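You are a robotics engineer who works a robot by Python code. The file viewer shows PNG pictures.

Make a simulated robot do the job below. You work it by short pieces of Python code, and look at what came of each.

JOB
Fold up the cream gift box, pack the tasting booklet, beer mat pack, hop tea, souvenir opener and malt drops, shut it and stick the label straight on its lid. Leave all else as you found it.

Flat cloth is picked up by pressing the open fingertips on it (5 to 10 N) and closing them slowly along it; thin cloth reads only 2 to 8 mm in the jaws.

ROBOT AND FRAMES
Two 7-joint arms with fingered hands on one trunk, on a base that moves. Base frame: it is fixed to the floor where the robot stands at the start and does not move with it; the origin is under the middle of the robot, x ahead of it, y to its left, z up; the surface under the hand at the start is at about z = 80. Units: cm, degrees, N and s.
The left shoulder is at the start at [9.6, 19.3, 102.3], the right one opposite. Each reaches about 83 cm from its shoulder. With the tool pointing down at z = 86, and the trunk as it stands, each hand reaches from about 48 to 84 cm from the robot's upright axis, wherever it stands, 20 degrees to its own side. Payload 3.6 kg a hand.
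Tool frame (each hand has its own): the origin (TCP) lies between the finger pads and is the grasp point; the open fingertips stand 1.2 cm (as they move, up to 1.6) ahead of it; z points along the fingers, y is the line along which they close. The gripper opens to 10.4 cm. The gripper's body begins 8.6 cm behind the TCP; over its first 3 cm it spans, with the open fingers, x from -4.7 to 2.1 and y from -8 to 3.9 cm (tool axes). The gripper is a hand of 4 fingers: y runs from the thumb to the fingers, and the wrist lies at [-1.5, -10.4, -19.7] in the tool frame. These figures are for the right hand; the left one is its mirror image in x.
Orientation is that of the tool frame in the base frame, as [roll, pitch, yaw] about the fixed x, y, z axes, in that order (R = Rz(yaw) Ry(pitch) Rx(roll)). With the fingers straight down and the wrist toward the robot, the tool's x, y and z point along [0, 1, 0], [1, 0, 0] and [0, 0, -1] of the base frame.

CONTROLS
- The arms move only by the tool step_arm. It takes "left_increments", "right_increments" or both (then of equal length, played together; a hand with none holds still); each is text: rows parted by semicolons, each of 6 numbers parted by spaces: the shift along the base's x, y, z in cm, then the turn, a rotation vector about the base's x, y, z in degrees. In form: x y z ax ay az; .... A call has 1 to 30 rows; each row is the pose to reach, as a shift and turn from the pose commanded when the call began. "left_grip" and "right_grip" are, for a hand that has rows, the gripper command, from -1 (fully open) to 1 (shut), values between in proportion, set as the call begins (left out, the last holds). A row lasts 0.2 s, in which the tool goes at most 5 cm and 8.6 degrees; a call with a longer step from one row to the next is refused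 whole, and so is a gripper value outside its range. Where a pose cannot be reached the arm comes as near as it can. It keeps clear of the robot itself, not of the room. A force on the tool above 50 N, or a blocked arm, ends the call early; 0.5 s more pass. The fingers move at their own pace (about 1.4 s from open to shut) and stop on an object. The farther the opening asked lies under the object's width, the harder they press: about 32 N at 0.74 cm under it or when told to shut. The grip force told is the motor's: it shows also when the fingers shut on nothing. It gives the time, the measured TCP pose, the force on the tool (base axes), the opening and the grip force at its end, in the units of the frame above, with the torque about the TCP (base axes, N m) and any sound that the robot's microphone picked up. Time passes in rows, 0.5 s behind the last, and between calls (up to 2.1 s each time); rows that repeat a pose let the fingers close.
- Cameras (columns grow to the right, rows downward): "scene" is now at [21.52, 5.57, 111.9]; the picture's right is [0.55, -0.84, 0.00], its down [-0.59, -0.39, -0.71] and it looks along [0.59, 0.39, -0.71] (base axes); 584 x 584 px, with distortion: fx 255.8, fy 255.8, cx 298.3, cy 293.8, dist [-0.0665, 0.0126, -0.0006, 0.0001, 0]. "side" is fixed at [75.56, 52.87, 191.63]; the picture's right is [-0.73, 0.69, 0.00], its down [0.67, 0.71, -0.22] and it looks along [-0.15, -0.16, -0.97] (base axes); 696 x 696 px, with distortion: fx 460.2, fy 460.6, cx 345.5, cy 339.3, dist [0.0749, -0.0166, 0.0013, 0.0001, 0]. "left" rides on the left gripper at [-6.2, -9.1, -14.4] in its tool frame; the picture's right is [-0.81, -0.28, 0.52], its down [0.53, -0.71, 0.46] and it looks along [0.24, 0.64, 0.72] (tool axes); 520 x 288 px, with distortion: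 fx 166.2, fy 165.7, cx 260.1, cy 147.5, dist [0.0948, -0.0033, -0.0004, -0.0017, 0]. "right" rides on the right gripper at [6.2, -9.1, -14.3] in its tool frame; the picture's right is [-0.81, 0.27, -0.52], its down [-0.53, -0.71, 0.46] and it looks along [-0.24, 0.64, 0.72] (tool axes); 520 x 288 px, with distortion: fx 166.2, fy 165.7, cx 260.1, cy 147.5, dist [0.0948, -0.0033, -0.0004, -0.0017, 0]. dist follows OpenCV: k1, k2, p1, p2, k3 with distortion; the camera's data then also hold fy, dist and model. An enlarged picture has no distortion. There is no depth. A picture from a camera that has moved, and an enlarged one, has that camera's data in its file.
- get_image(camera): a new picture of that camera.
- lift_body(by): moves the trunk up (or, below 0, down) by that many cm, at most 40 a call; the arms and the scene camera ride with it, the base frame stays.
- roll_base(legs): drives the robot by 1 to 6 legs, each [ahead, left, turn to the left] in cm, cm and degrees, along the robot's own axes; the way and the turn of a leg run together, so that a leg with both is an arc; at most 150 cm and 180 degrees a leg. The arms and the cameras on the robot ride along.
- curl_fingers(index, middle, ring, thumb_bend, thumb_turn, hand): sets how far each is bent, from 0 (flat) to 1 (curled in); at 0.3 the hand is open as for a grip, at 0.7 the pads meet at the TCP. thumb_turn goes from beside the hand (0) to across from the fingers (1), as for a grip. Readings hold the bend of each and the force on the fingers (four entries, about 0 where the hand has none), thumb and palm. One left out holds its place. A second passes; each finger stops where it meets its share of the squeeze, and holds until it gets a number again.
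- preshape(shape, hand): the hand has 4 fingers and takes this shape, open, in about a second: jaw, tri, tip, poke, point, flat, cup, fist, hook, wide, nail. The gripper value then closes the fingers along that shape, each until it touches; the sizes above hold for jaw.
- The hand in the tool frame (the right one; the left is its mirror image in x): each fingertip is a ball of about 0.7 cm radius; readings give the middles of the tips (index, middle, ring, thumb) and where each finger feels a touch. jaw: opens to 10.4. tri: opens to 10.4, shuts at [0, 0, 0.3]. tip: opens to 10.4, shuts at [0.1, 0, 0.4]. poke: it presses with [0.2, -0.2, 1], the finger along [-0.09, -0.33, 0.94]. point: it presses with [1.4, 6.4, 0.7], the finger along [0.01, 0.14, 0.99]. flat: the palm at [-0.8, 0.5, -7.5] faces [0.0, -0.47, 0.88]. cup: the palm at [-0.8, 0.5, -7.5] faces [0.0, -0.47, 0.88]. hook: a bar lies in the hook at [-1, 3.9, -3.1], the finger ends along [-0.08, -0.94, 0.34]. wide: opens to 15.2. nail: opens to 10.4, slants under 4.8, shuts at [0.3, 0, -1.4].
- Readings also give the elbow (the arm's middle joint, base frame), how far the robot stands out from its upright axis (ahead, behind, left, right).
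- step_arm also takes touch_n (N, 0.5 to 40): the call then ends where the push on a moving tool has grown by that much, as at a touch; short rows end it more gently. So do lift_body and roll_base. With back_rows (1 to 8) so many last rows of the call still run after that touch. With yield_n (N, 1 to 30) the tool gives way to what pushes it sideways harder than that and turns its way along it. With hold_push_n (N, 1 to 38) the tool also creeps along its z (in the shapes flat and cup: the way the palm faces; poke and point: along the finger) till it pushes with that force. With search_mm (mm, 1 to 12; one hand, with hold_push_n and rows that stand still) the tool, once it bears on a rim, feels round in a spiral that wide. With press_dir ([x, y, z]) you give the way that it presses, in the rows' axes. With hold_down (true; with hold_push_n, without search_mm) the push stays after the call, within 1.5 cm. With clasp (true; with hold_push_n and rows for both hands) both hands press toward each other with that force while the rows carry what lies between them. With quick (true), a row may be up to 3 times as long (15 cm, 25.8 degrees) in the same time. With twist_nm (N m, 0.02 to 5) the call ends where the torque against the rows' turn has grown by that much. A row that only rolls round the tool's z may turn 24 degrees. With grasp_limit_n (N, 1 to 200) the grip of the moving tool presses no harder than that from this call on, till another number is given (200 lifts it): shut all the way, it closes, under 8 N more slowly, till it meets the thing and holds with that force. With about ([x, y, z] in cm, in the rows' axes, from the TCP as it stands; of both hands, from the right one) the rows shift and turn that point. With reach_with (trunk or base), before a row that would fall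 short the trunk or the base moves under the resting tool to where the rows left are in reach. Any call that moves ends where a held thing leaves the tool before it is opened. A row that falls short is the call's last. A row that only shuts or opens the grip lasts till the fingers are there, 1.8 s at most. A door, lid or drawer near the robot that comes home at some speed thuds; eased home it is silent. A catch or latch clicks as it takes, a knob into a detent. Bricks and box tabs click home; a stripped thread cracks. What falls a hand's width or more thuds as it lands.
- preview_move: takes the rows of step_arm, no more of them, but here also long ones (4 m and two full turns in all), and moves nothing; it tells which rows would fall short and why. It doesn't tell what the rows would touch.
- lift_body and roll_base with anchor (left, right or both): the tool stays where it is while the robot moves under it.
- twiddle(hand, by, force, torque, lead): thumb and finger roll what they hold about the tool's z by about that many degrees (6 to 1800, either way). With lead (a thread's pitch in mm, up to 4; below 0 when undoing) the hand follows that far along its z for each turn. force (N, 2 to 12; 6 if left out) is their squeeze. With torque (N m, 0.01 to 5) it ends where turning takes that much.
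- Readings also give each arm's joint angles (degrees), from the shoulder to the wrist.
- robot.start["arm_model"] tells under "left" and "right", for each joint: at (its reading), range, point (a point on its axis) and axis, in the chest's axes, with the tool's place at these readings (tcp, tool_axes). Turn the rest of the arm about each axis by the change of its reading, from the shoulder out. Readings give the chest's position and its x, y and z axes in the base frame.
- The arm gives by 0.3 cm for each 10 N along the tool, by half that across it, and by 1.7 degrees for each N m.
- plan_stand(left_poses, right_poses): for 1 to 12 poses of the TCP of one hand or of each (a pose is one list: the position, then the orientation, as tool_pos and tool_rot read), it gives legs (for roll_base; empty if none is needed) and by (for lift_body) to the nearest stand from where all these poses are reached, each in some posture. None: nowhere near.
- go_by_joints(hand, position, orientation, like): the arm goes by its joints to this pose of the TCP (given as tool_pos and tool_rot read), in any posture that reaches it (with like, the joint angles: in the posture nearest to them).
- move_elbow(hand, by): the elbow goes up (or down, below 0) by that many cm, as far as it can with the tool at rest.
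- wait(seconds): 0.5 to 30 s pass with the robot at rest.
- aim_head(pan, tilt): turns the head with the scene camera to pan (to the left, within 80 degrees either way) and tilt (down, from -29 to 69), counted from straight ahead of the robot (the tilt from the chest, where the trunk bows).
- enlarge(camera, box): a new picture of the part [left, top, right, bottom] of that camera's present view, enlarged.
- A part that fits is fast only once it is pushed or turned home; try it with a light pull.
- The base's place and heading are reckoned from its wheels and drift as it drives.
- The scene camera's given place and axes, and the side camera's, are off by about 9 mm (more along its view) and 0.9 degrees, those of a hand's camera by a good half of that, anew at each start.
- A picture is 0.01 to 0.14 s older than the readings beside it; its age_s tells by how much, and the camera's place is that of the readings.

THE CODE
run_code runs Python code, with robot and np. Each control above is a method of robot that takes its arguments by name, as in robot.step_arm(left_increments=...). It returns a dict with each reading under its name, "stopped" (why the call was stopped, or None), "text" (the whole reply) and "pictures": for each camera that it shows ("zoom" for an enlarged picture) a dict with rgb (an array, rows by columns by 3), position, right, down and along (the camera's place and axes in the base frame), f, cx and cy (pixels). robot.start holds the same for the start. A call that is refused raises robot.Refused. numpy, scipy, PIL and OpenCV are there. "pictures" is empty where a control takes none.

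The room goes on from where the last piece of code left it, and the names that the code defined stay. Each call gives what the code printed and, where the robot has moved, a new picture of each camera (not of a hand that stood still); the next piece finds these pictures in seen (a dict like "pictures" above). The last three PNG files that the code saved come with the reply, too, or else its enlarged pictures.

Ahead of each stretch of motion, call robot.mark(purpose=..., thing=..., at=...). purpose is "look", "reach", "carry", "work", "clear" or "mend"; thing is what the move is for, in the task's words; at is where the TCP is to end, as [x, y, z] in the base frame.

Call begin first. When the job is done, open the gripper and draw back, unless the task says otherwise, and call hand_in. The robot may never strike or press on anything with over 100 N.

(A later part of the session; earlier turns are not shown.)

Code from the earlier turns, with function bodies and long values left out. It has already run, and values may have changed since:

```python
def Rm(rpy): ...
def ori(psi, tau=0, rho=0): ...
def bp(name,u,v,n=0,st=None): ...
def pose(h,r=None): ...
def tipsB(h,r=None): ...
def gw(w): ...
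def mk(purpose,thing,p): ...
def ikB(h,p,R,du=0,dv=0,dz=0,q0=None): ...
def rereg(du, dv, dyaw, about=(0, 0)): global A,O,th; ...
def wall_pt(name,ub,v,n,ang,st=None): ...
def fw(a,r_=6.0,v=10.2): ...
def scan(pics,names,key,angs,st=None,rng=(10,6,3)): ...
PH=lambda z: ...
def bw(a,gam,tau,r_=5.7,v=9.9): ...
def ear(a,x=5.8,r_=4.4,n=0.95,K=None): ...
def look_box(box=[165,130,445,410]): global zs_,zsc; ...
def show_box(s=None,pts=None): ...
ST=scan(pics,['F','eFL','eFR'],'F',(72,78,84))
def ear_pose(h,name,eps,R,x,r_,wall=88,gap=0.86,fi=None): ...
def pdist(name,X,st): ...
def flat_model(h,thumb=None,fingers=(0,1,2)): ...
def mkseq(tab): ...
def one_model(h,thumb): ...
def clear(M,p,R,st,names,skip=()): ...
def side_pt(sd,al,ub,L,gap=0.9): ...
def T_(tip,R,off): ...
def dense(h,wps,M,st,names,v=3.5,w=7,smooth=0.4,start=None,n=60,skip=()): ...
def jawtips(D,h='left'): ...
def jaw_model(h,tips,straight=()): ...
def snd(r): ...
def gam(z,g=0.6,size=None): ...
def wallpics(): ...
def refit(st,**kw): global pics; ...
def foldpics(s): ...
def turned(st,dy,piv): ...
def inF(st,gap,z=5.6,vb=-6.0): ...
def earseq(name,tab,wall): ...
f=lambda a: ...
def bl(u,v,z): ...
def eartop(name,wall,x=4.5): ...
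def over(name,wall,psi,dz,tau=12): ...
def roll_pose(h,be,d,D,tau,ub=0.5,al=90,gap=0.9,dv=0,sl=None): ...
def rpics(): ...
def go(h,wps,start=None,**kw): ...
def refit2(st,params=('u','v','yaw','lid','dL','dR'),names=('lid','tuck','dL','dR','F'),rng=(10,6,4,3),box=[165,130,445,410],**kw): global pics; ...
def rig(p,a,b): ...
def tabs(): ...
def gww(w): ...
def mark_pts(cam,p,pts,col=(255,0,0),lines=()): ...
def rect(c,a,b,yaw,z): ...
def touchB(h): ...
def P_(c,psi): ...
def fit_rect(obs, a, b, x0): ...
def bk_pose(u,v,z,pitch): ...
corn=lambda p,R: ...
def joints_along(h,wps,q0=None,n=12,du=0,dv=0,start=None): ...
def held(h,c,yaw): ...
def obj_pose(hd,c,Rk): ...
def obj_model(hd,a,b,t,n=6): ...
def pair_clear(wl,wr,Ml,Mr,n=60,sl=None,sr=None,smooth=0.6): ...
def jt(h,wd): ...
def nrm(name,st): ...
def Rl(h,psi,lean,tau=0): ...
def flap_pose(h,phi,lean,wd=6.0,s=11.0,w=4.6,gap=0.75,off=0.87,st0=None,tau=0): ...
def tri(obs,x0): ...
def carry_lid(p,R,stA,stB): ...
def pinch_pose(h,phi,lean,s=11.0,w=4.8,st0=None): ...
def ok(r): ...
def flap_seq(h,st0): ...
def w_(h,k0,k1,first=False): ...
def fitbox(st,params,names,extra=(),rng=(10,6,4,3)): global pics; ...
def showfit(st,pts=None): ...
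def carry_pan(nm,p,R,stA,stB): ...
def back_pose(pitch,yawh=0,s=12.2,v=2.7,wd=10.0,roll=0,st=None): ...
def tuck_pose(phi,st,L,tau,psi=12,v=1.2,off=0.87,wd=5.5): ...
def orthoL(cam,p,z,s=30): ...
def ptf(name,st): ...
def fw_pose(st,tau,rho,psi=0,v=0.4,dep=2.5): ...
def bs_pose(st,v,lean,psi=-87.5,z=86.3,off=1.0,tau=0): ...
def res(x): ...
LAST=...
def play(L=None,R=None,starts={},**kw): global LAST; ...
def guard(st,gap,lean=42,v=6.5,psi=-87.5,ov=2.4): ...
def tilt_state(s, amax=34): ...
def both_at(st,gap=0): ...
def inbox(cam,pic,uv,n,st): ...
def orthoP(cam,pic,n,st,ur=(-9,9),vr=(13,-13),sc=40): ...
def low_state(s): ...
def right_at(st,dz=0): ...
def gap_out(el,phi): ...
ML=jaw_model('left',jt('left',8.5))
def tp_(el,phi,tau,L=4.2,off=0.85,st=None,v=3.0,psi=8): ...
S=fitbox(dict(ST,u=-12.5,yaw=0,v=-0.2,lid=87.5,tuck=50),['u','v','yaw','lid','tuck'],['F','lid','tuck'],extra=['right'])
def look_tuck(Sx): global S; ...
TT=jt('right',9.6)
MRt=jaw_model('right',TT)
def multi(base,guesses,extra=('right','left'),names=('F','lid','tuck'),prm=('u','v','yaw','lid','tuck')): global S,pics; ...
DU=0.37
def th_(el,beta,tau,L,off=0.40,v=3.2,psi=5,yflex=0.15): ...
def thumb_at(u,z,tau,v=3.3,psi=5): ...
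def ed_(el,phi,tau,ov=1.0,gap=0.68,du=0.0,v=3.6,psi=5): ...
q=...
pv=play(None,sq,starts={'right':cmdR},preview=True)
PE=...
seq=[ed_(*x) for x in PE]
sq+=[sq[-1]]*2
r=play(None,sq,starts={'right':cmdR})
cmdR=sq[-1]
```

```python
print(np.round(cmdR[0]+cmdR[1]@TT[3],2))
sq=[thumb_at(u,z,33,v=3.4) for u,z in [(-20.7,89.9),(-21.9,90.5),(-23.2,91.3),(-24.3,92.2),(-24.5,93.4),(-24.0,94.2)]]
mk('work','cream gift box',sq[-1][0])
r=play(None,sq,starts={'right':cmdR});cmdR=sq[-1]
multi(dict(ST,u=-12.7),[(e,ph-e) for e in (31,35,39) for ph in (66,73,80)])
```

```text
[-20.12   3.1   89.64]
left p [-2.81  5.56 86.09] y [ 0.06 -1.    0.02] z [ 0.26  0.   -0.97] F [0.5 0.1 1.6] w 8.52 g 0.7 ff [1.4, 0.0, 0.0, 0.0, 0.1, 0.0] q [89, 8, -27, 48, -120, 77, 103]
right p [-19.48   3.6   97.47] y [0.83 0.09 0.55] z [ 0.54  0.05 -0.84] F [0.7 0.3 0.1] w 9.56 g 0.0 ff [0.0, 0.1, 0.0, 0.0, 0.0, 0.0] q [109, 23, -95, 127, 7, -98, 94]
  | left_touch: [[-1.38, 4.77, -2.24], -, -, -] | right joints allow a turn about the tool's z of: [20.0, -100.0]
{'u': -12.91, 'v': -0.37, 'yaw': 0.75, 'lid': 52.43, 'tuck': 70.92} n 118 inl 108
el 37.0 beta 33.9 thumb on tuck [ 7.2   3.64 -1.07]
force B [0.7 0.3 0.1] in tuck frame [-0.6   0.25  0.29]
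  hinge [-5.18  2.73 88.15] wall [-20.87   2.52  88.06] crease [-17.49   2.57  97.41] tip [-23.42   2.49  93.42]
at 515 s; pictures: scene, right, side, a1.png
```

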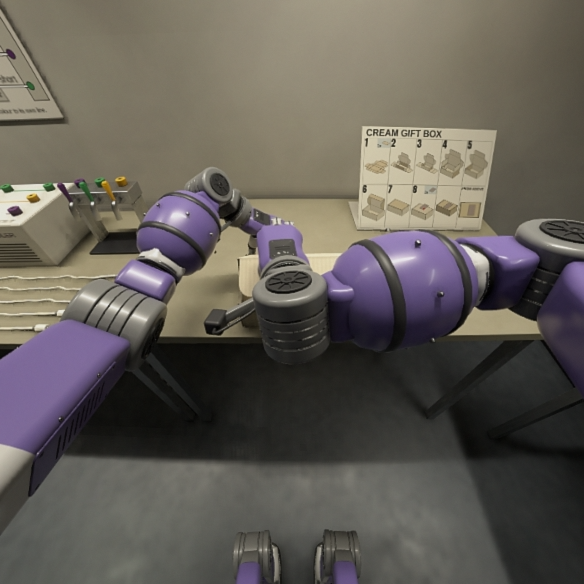

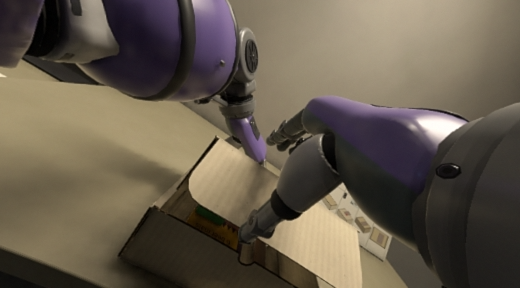

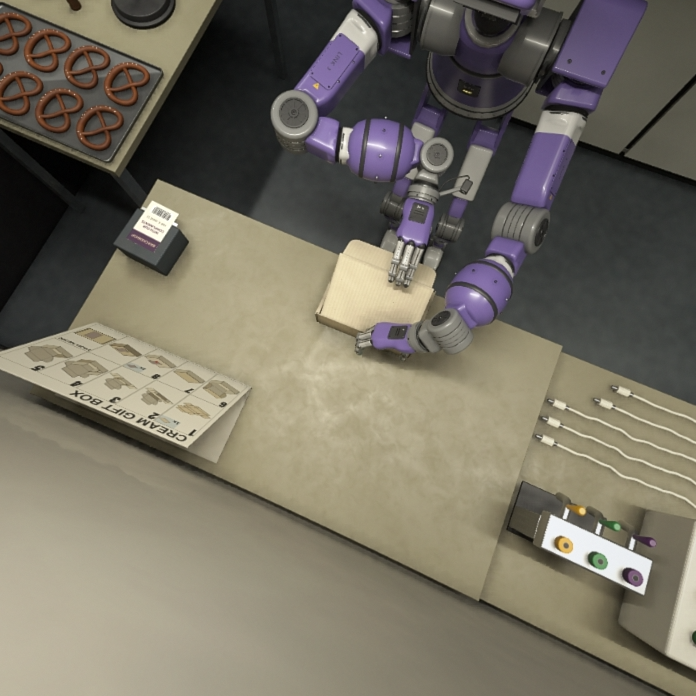

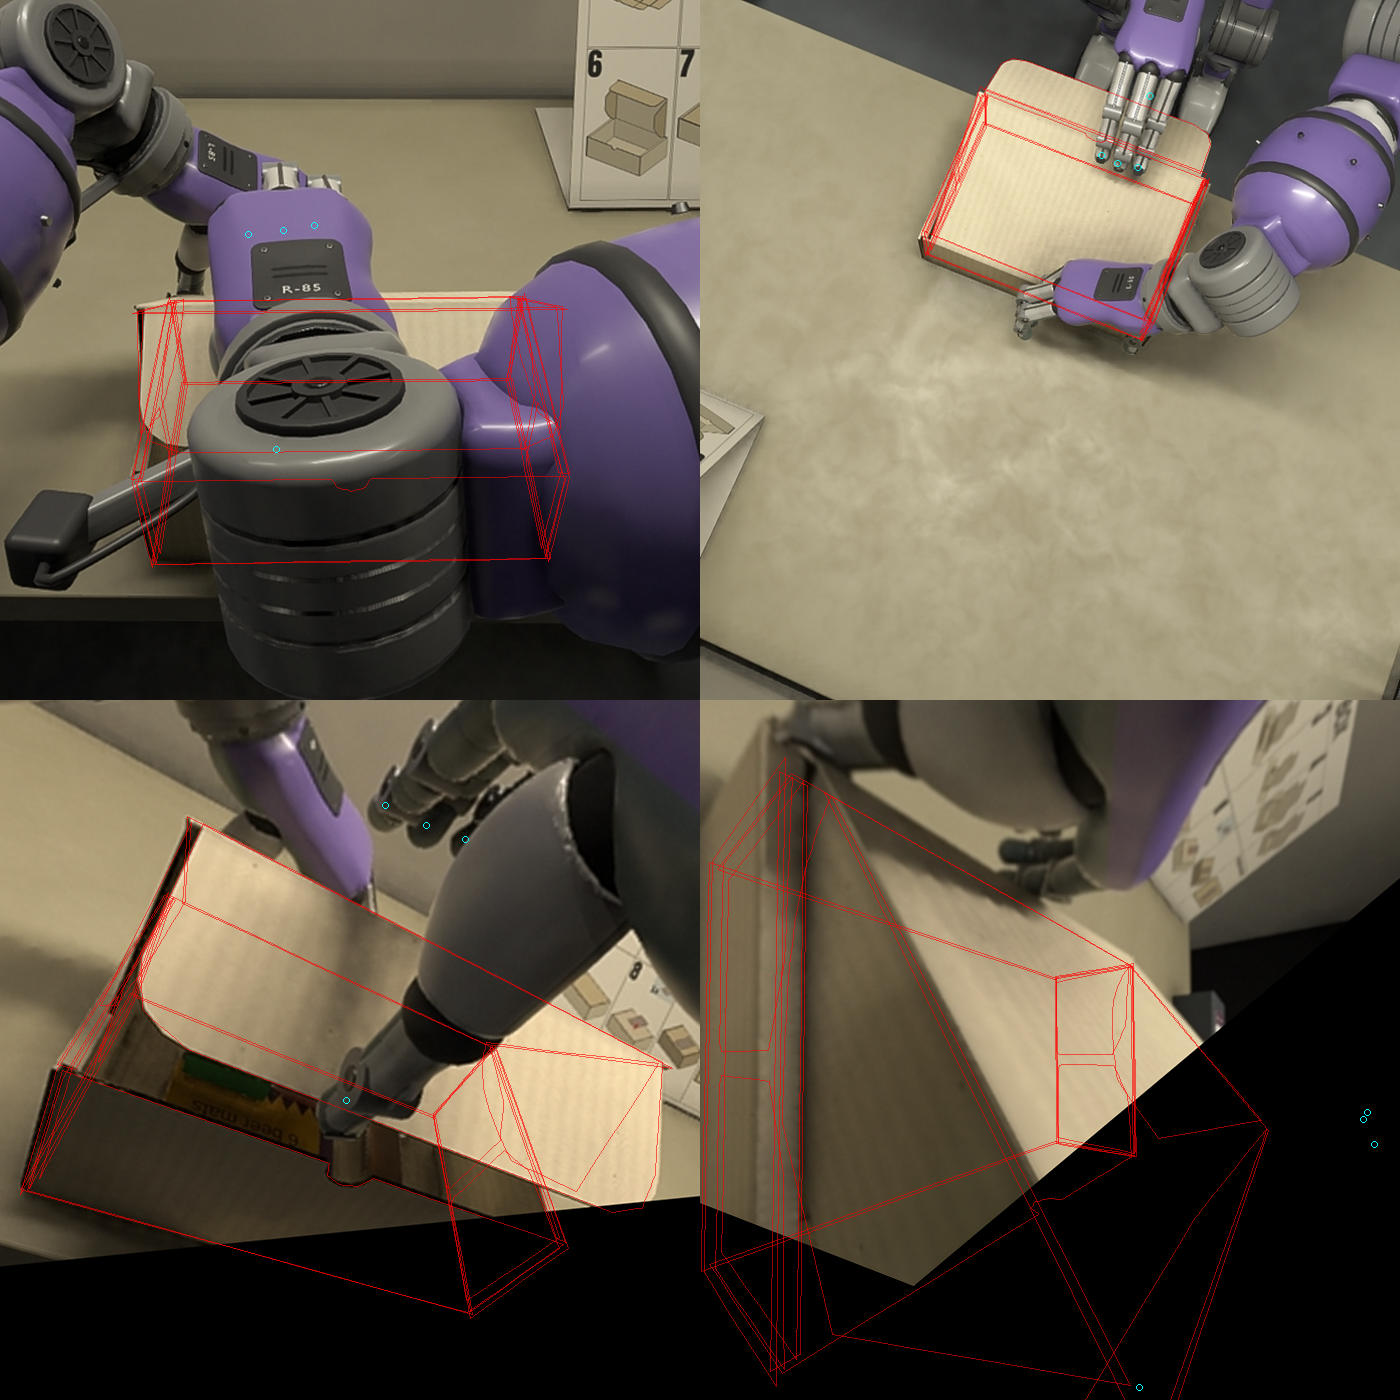

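```python
ST.update(u=-12.33,v=-0.37,yaw=0.75,K=90.6,F=87.8,lid=52.4,tuck=71)
T4=jt('right',4.3);M4=jaw_model('right',T4)
def pf_(el,phi,L=4.15,off=0.55,du=0.15,v=3.7,psi=4,tmin=31,fn=0.85):
    s=dict(ST,u=ST['u']+du,lid=180-ST['K']-el,tuck=phi);c=bp('tuck',31.15+L,v,-off,s);Rl_,tl_=ptf('lid',s)
    for tau in np.arange(tmin,80,0.25):
        R=Rm([0,0,ST['yaw']])@ori(psi,tau);p=c-R@T4[3]
        if (-((T4[:3]@R.T+p-tl_)@Rl_)[:,2]).min()>=fn: break
    return p,R,s,tau
PF=[(37,71,4.45,1.35,0),(37,71,4.3,1.25,0),(37,71,4.2,1.1,0),(37,73,4.2,0.8,0),(36.5,81,4.2,0.7,0.05),(36,89,4.2,0.6,0.1),(35,97),(34,103),(32.5,106),(30,106.5),(27,106.5),(24,106),(21.5,105),(20.5,104)]
seq=[pf_(*x) for x in PF]
print(np.round(cmdR[0],2))
Wi=bp('F',-15.66,3,0.15,dict(ST,u=ST['u']+0.15))
for x,(p,R,s,tau) in zip(PF,seq):
    tp=bp('tuck',38.3,3,-0.15,s)
    print(x[:2],tau,np.round(p,2),clear(M4,p,R,s,['tuck','lid','F'],skip=[('tuck','thumb')]),'tip',np.round(tp-Wi,2)[[0,2]])
sq=[s[:2] for s in seq];sq+=[sq[-1]]*2
pv=play(None,sq,starts={'right':cmdR},preview=True)
if 'every row is in reach' in pv['text']:
    mk('work','cream gift box',sq[-1][0])
    r=play(None,sq,starts={'right':cmdR},right_grip=gw(4.4));cmdR=sq[-1]
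    print(r['right_fingertips'])
    multi(dict(ST,u=-12.7,F=89),[(e,ph-e) for e in (19,23,27) for ph in (96,104)])
```

```text
[-19.45   3.66  97.43]
(37, 71) 31.0 [-18.98   3.41  97.83] {'tuck': '0.8 t0', 'lid': '0.8 t0', 'F': '7.0 thumb'} tip [-2.69  5.48]
(37, 71) 31.0 [-18.8    3.41  97.83] {'tuck': '0.9 t0', 'lid': '0.9 t0', 'F': '7.0 thumb'} tip [-2.69  5.48]
(37, 71) 31.0 [-18.63   3.41  97.76] {'tuck': '0.9 t0', 'lid': '0.9 t0', 'F': '6.9 thumb'} tip [-2.69  5.48]
(37, 73) 31.0 [-18.4    3.42  97.38] {'tuck': '0.7 t0', 'lid': '0.7 t0', 'F': '6.5 thumb'} tip [-2.55  5.28]
(36.5, 81) 31.0 [-18.05   3.42  96.65] {'tuck': '0.8 t0', 'lid': '0.4 t0', 'F': '5.8 thumb'} tip [-1.92  4.35]
(36, 89) 31.0 [-17.6    3.43  95.99] {'tuck': '1.2 t0', 'lid': '0.3 t0', 'F': '5.1 thumb'} tip [-1.16  3.52]
(35, 97) 31.0 [-17.13   3.43  95.36] {'tuck': '1.6 c0', 'lid': '0.2 t0', 'F': '4.5 thumb'} tip [-0.34  2.68]
(34, 103) 31.0 [-16.85   3.44  94.87] {'tuck': '2.0 c0', 'lid': '0.2 t0', 'F': '4.1 thumb'} tip [0.3  2.08]
(32.5, 106) 31.0 [-16.78   3.44  94.38] {'tuck': '2.2 c0', 'lid': '0.2 t0', 'F': '3.7 thumb'} tip [0.6  1.55]
(30, 106.5) 31.0 [-16.93   3.43  93.72] {'tuck': '2.4 c0', 'lid': '0.0 t0', 'F': '3.0 thumb'} tip [0.62 0.87]
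(27, 106.5) 32.75 [-17.16   3.43  93.01] {'tuck': '2.5 c0', 'lid': '-0.0 t0', 'F': '2.2 thumb'} tip [0.6  0.08]
(24, 106) 35.75 [-17.43   3.42  92.35] {'tuck': '2.5 c0', 'lid': '-0.0 t0', 'F': '1.4 thumb'} tip [ 0.55 -0.71]
(21.5, 105) 38.5 [-17.68   3.41  91.81] {'tuck': '2.4 c0', 'lid': '-0.0 t0', 'F': '0.7 thumb'} tip [ 0.48 -1.35]
(20.5, 104) 39.5 [-17.82   3.4   91.6 ] {'tuck': '2.3 c0', 'lid': '-0.0 t0', 'F': '0.5 thumb'} tip [ 0.38 -1.6 ]
every row is in reach
right fingertips at the last pose, as now bent (base frame): [[43.9, 39.2, 94.8], [44.8, 37.8, 94.9], [45.4, 36.2, 95.1], [36.6, 34.6, 87.9]]
left p [-2.71  5.6  86.23] y [ 0.06 -1.    0.01] z [ 0.26  0.   -0.96] F [ 8.6 -0.4 -1.1] w 8.52 g 0.8 ff [6.2, 0.0, 0.1, 0.0, 2.6, 0.0] q [89, 7, -27, 47, -120, 77, 103]
right p [-18.22   3.56  91.81] y [0.78 0.07 0.63] z [ 0.62  0.06 -0.78] F [-12.9  -0.9   6.4] w 4.23 g 0.0 ff [0.1, 0.0, 0.0, 0.0, 13.5, 0.1] q [102, 22, -103, 121, -9, -95, 100]
  | left_mean force: [8.62, 3.39, 0.17] | left_touch: [[-1.17, 4.88, -2.14], -, -, [-0.72, -4.88, -2.09]] | right_mean force: [-11.56, -5.38, 5.19] | right_touch: [-, -, -, [-0.31, -2.82, 0.9]] | right joints allow a turn about the tool's z of: [90.0, -260.0]
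[[0.65, 2.76, 0.39], [-1.05, 2.93, 0.39], [-2.8, 3.02, 0.07], [-0.11, -2.9, 0.33]]
{'u': -12.85, 'v': -0.26, 'yaw': 0.64, 'lid': 64.34, 'tuck': 99.66} n 80 inl 70
el 25.1 beta 74.6 thumb on tuck [5.07 3.61 0.17]
force B [-12.7  -0.3   5.2] in tuck frame [ -1.62  -0.15 -13.67]
  hinge [-5.12  2.83 88.15] wall [-20.87   2.65  88.06] crease [-19.07   2.67  94.67] tip [-20.97   2.65  87.78]
at 519 s; pictures: scene, right, side, a1.png
```

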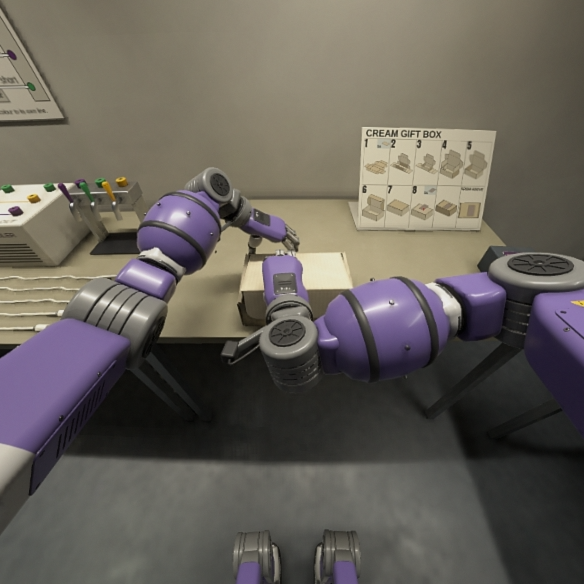

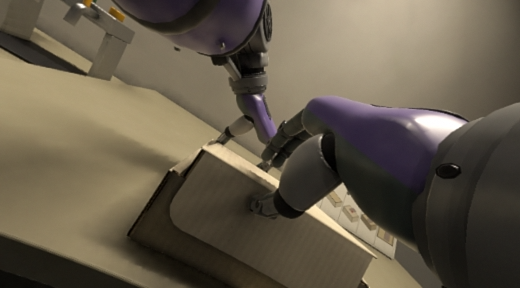

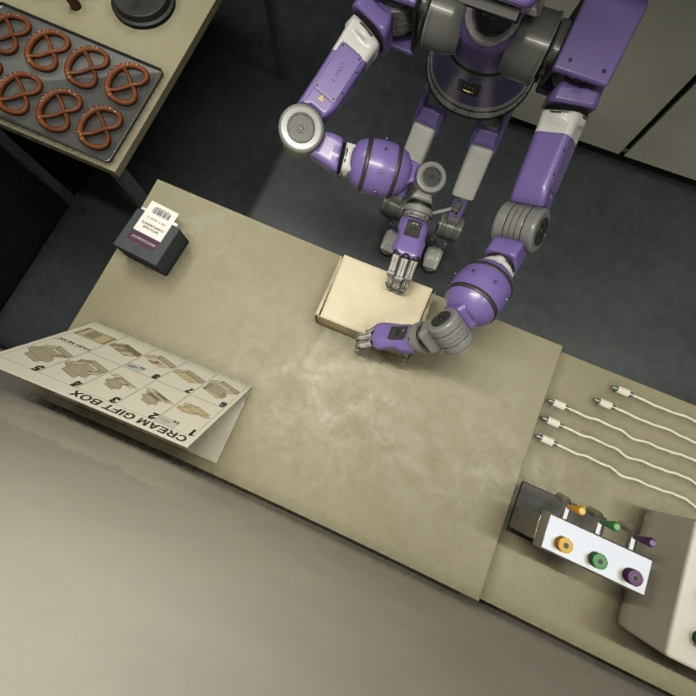

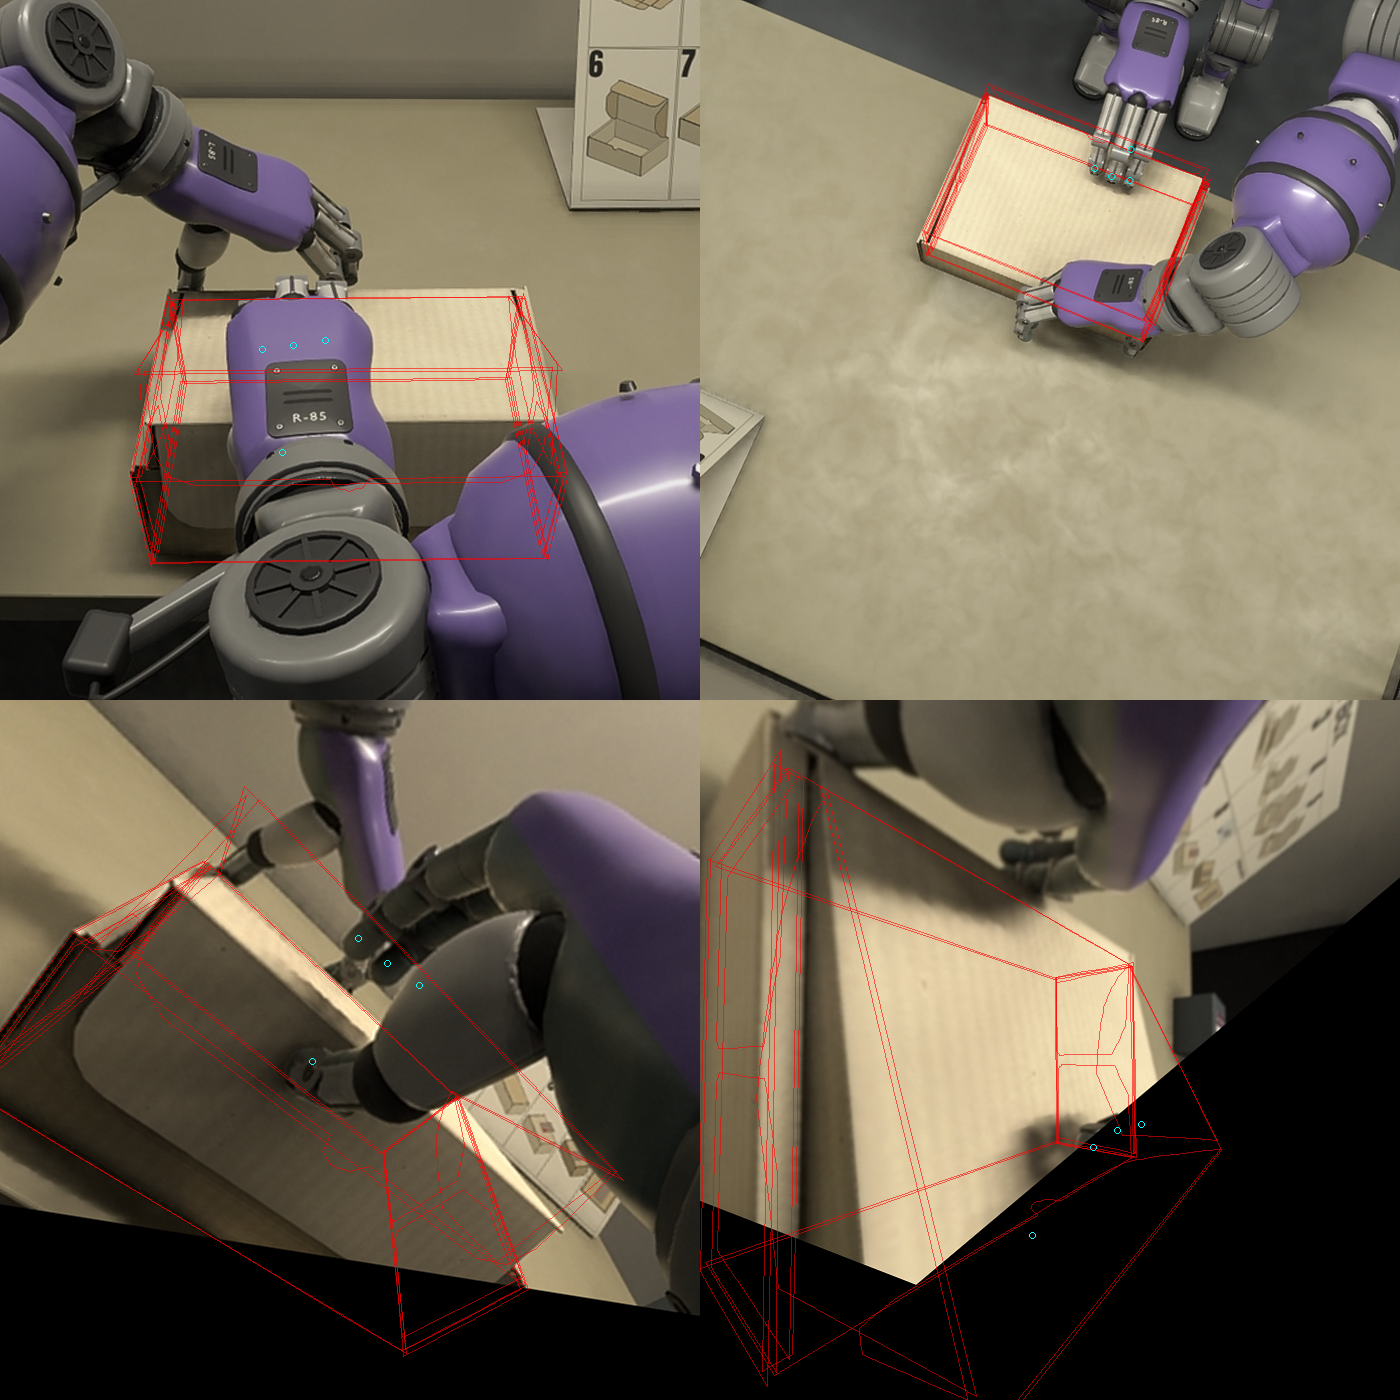

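```python
multi(dict(ST,u=-12.6,F=90),[(e,b_) for e in (9,12,15) for b_ in (66,72)])
print(np.round(cmdR[0]+cmdR[1]@T4[3],2),np.round(cmdR[0]+cmdR[1]@TT[3],2),np.round(tipsB('right'),2))
tl_=np.array(LAST['left_fingertips']);print(tl_)
```

```text
{'u': -12.99, 'v': -0.42, 'yaw': 0.57, 'lid': 76.31, 'tuck': 87.44} n 96 inl 80
el 13.1 beta 74.3 thumb on tuck [1.83 3.77 0.51]
force B [-12.7  -0.3   5.2] in tuck frame [ -1.56  -0.17 -13.68]
  hinge [-5.25  2.65 88.15] wall [-20.87   2.5   88.06] crease [-20.25   2.51  91.64] tip [-22.18   2.49  84.75]
[-19.9    3.23  89.48] [-21.98   3.06  87.86] [[-15.89   4.41  93.24]
 [-15.61   2.73  93.34]
 [-15.59   0.97  93.63]
 [-20.26   3.28  89.74]]
[[-0.39  4.94  0.34]
 [ 1.16  4.88  0.37]
 [ 2.8   5.02  0.  ]
 [ 0.31 -4.87  0.26]]
at 519 s; pictures: a1.png
```

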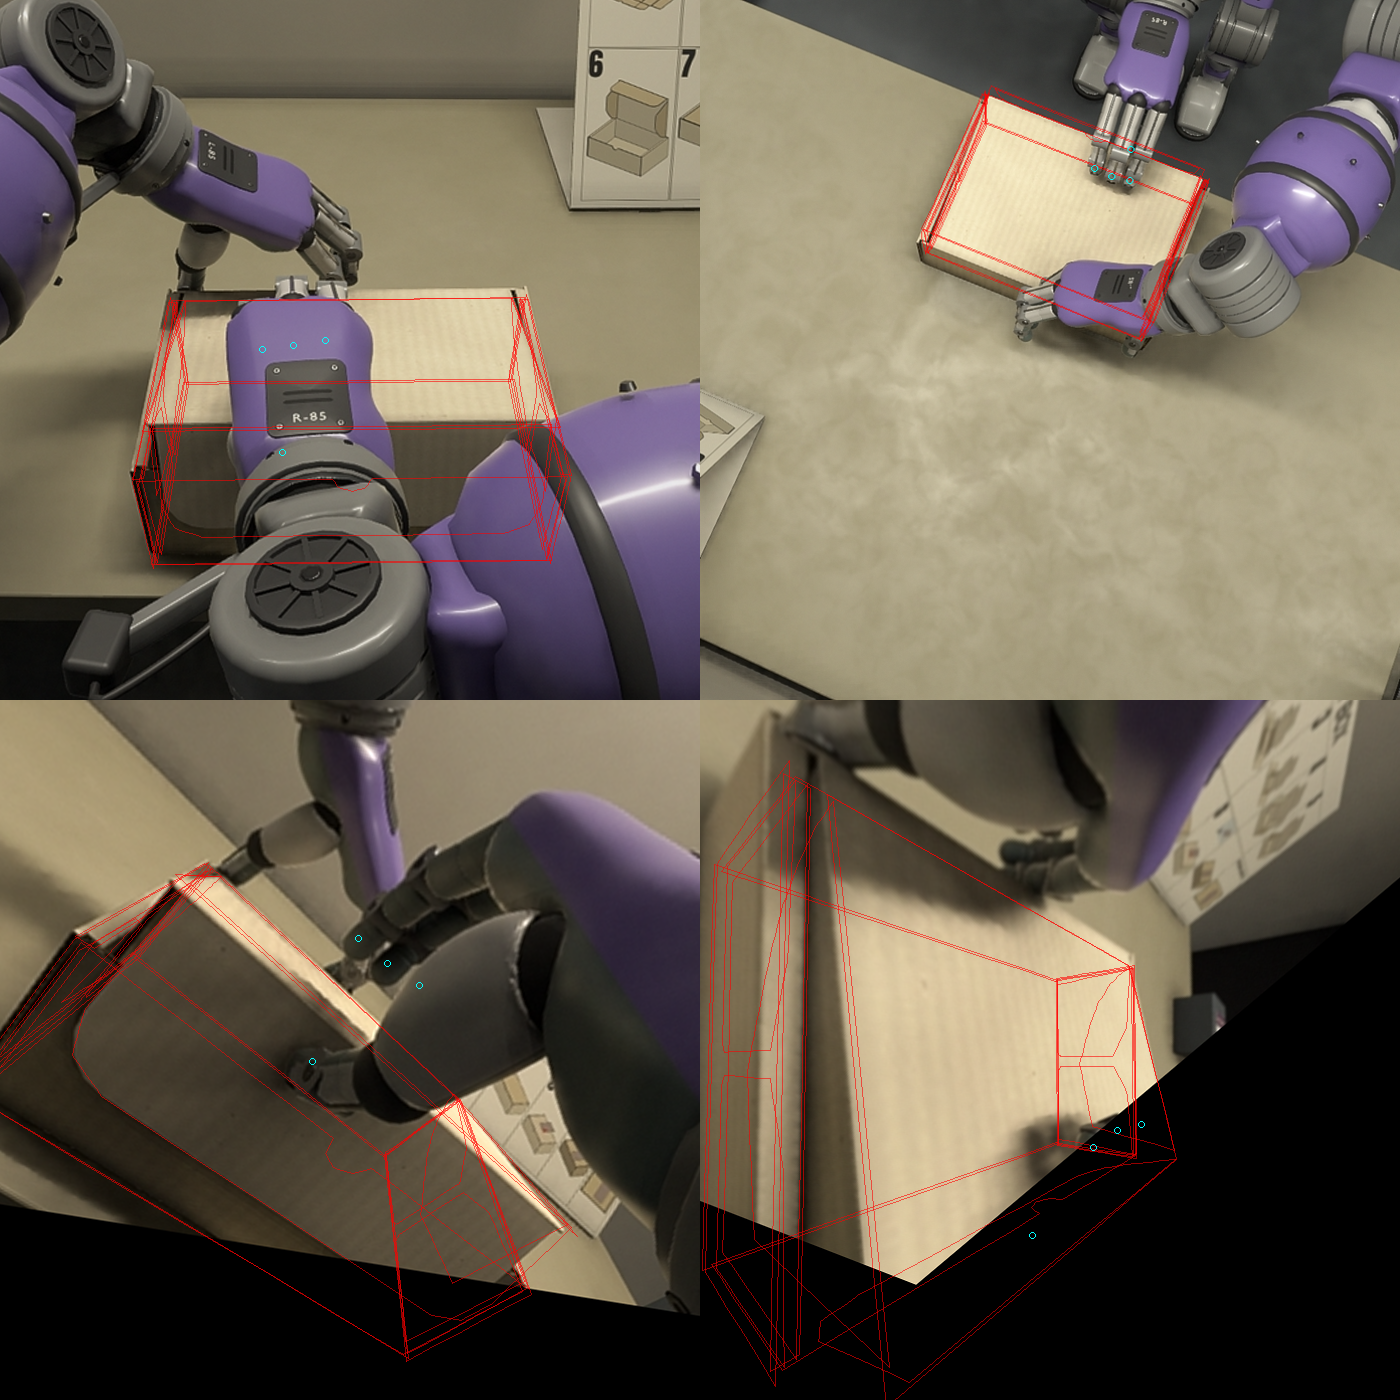

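```python
def thumb_at(u,z,tau,v=3.3,psi=5):
    R=Rm([0,0,ST['yaw']])@ori(psi,tau);return np.array([u,v,z])-R@TT[3],R
sq=[thumb_at(*x) for x in [(-22.7,88.3,39.5,3.05,4),(-23.3,88.2,39.5,3.0,4),(-23.7,87.8,39.5,2.6,3),(-24.2,86.9,39.5,1.6,0),(-24.7,85.8,39.5,0.5,-3),(-24.8,85.0,39.5,0.1,-4)]]
mk('mend','cream gift box',sq[-1][0])
r=play(None,sq,starts={'right':cmdR},right_grip=gw(9.7));cmdR=sq[-1]
print(r['right_fingertips'])
multi(dict(ST,u=-12.7,F=89),[(e,ph-e) for e in (12,16,20,25) for ph in (68,74)])
```

```text
left p [-2.72  5.58 86.14] y [ 0.05 -1.    0.01] z [ 0.26  0.   -0.96] F [1.  0.5 0.8] w 8.7 g 0.0 ff [1.6, 0.1, 0.0, 0.0, 0.3, 0.0] q [89, 8, -27, 48, -120, 77, 103]
right p [-2.039e+01  4.000e-02  8.873e+01] y [ 0.77 -0.04  0.64] z [ 0.64 -0.03 -0.77] F [-0.3  0.3  0.9] w 9.61 g 0.0 ff [0.0, 0.0, 0.1, 0.0, 0.0, 0.0] q [97, 22, -107, 122, -15, -105, 104]
  | left_touch: [[-1.38, 4.77, -2.17], -, -, -] | right joints allow a turn about the tool's z of: [90.0, -110.0]
[[0.59, 5.63, 0.41], [-1.16, 5.62, 0.42], [-2.87, 5.56, -0.03], [-0.04, -5.69, 0.15]]
{'u': -13.18, 'v': -0.36, 'yaw': 0.85, 'lid': 78.12, 'tuck': 73.7} n 105 inl 92
el 11.3 beta 62.4 thumb on tuck [ 7.4   0.77 -0.79]
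force B [-0.3  0.3  0.9] in tuck frame [-0.67  0.35 -0.67]
  hinge [-5.46  2.76 88.15] wall [-21.21   2.52  88.06] crease [-20.56   2.53  91.16] tip [-23.87   2.48  84.82]
at 520 s; pictures: scene, right, side, a1.png
```

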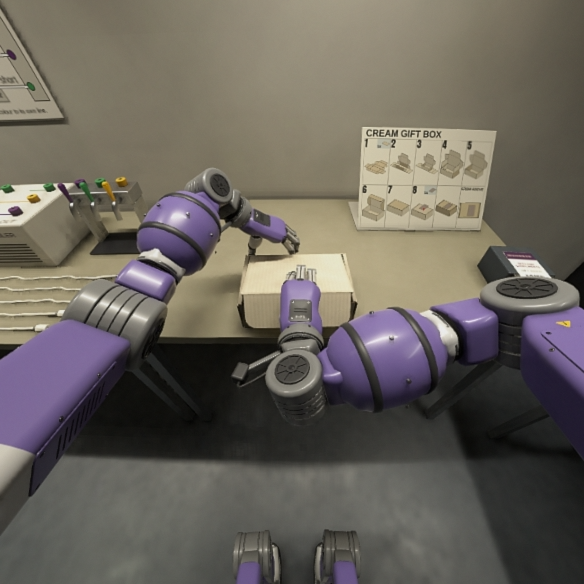

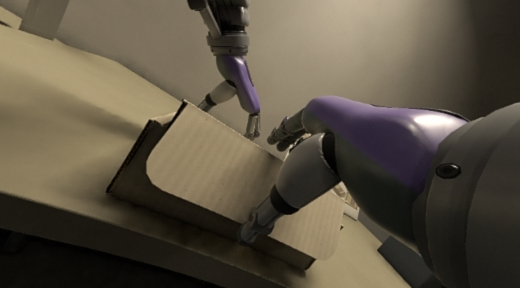

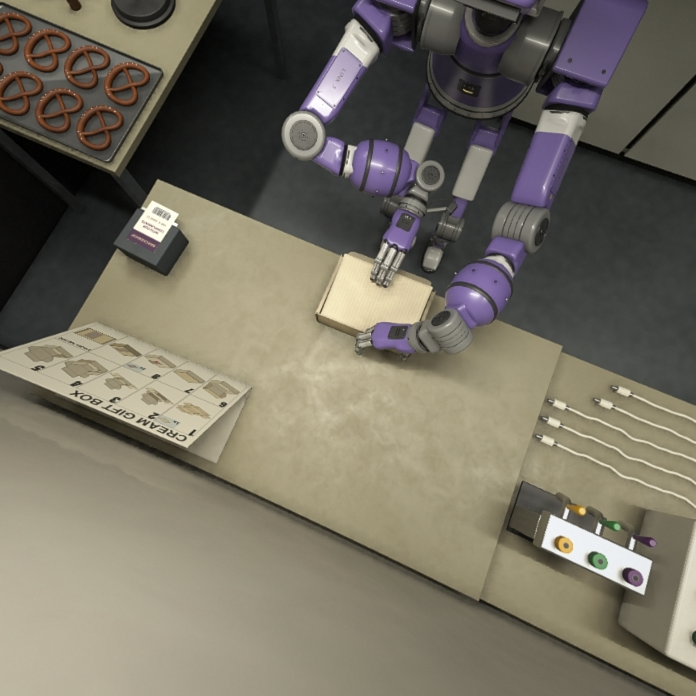

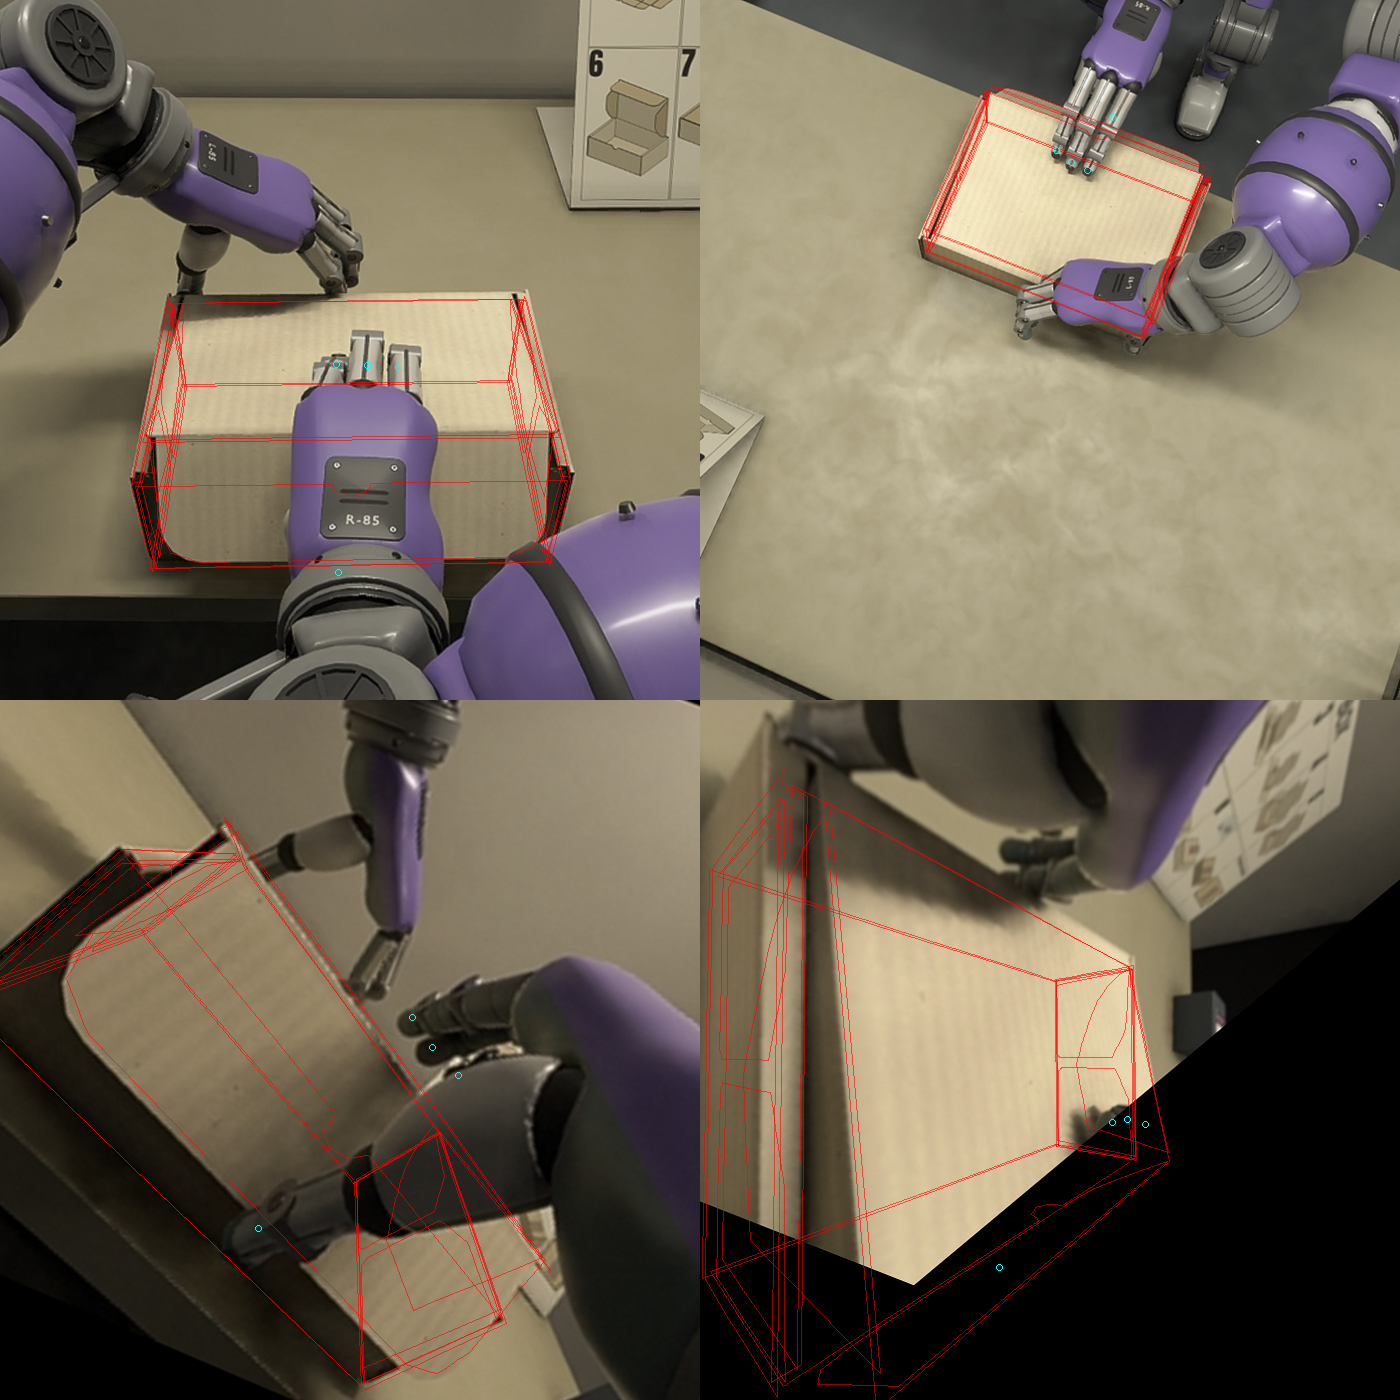

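```python
multi(dict(ST,u=-12.62,F=89),[(e,ph-e) for e in (11,13) for ph in (70,74)],names=('F','lid','tuck','K'),prm=('v','yaw','lid','tuck'))
el0=180-S['K']-S['lid'];ph0=S['tuck']
ST.update(u=-12.27,v=-0.35,yaw=0.75,F=88.3)
kw=dict(v=0.45,psi=-4)
PE=[(el0,ph0,39.5,0.45,1.1,0),(el0,ph0,39.5,0.95,0.8,0),(el0+2,ph0+1,39,1.0,0.65,0),(18,76,37,1,0.6,0.05),(23,80,35,1,0.6,0.1),(28,85,33,1,0.55,0.1),(32.5,91,31,1,0.55,0.1),(35.5,98,30,0.9,0.55,0.1),(36.5,105,29,0.8,0.55,0.1),(36.5,110,28,0.7,0.55,0.1),(36.5,112,28,0.65,0.55,0.1)]
seq=[ed_(*x,**kw) for x in PE]
print(np.round(cmdR[0]+cmdR[1]@TT[3],2))
pl_,Rl_=pose('left')
for x,(p,R,s) in zip(PE,seq):
    X=ML[0][:,:3]@Rl_.T+pl_;Y=MRt[0][:,:3]@R.T+p;D=np.linalg.norm(X[:,None]-Y[None],axis=2)-ML[0][:,3][:,None]-MRt[0][:,3][None]
    print(np.round(x[:3],1),np.round(p+R@TT[3],2),clear(MRt,p,R,s,['tuck','lid','F'],skip=[('tuck','thumb')]),round(D.min(),1))
sq=[s[:2] for s in seq];sq+=[sq[-1]]*2
pv=play(None,sq,starts={'right':cmdR},preview=True)
```

```text
{'v': -0.37, 'yaw': 0.67, 'lid': 79.06, 'tuck': 67.68} n 86 inl 68
el 10.3 beta 57.3 thumb on tuck [ 7.51  0.76 -0.7 ]
force B [-0.3  0.3  0.9] in tuck frame [-0.61  0.35 -0.72]
  hinge [-4.89  2.72 88.15] wall [-20.64   2.53  88.06] crease [-20.04   2.54  90.91] tip [-23.9   2.5  84.9]
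[-24.8   0.1  85. ]
[10.3 67.7 39.5] [-2.408e+01 -2.000e-02  8.385e+01] {'tuck': '1.6 c0', 'lid': '-0.2 t1', 'F': '2.8 thumb'} 8.2
[10.3 67.7 39.5] [-2.353e+01 -5.000e-02  8.365e+01] {'tuck': '1.4 c0', 'lid': '-0.3 t1', 'F': '2.3 thumb'} 7.8
[12.3 68.7 39. ] [-2.339e+01 -5.000e-02  8.430e+01] {'tuck': '1.5 c0', 'lid': '-0.1 t1', 'F': '2.1 thumb'} 7.5
[18 76 37] [-2.277e+01 -5.000e-02  8.569e+01] {'tuck': '1.3 c0', 'lid': '0.1 t1', 'F': '1.5 thumb'} 6.6
[23 80 35] [-2.240e+01 -4.000e-02  8.701e+01] {'tuck': '1.3 c0', 'lid': '0.4 t1', 'F': '1.1 thumb'} 6.0
[28 85 33] [-2.182e+01 -3.000e-02  8.824e+01] {'tuck': '1.1 c0', 'lid': '0.7 t1', 'F': '0.6 thumb'} 5.3
[32.5 91.  31. ] [-2.109e+01 -2.000e-02  8.919e+01] {'tuck': '1.0 c0', 'lid': '0.9 t1', 'F': '0.5 thumb'} 4.7
[35.5 98.  30. ] [-20.27  -0.    89.7 ] {'tuck': '0.9 c0', 'lid': '0.9 c0', 'F': '0.7 thumb'} 4.0
[ 36.5 105.   29. ] [-1.950e+01  1.000e-02  8.969e+01] {'tuck': '0.7 c0', 'lid': '0.7 c0', 'F': '0.9 thumb'} 3.3
[ 36.5 110.   28. ] [-1.897e+01  2.000e-02  8.958e+01] {'tuck': '0.7 palm', 'lid': '0.7 palm', 'F': '1.0 thumb'} 2.7
[ 36.5 112.   28. ] [-1.876e+01  3.000e-02  8.956e+01] {'tuck': '0.7 palm', 'lid': '0.7 palm', 'F': '1.2 thumb'} 2.6
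every row is in reach
right fingertips at the last pose, as now bent (base frame): [[49.9, 37.2, 94.7], [50.5, 35.6, 94.7], [50.9, 33.9, 95.1], [40.7, 33.1, 89.6]]
at 520 s; pictures: scene, side, a1.png
```

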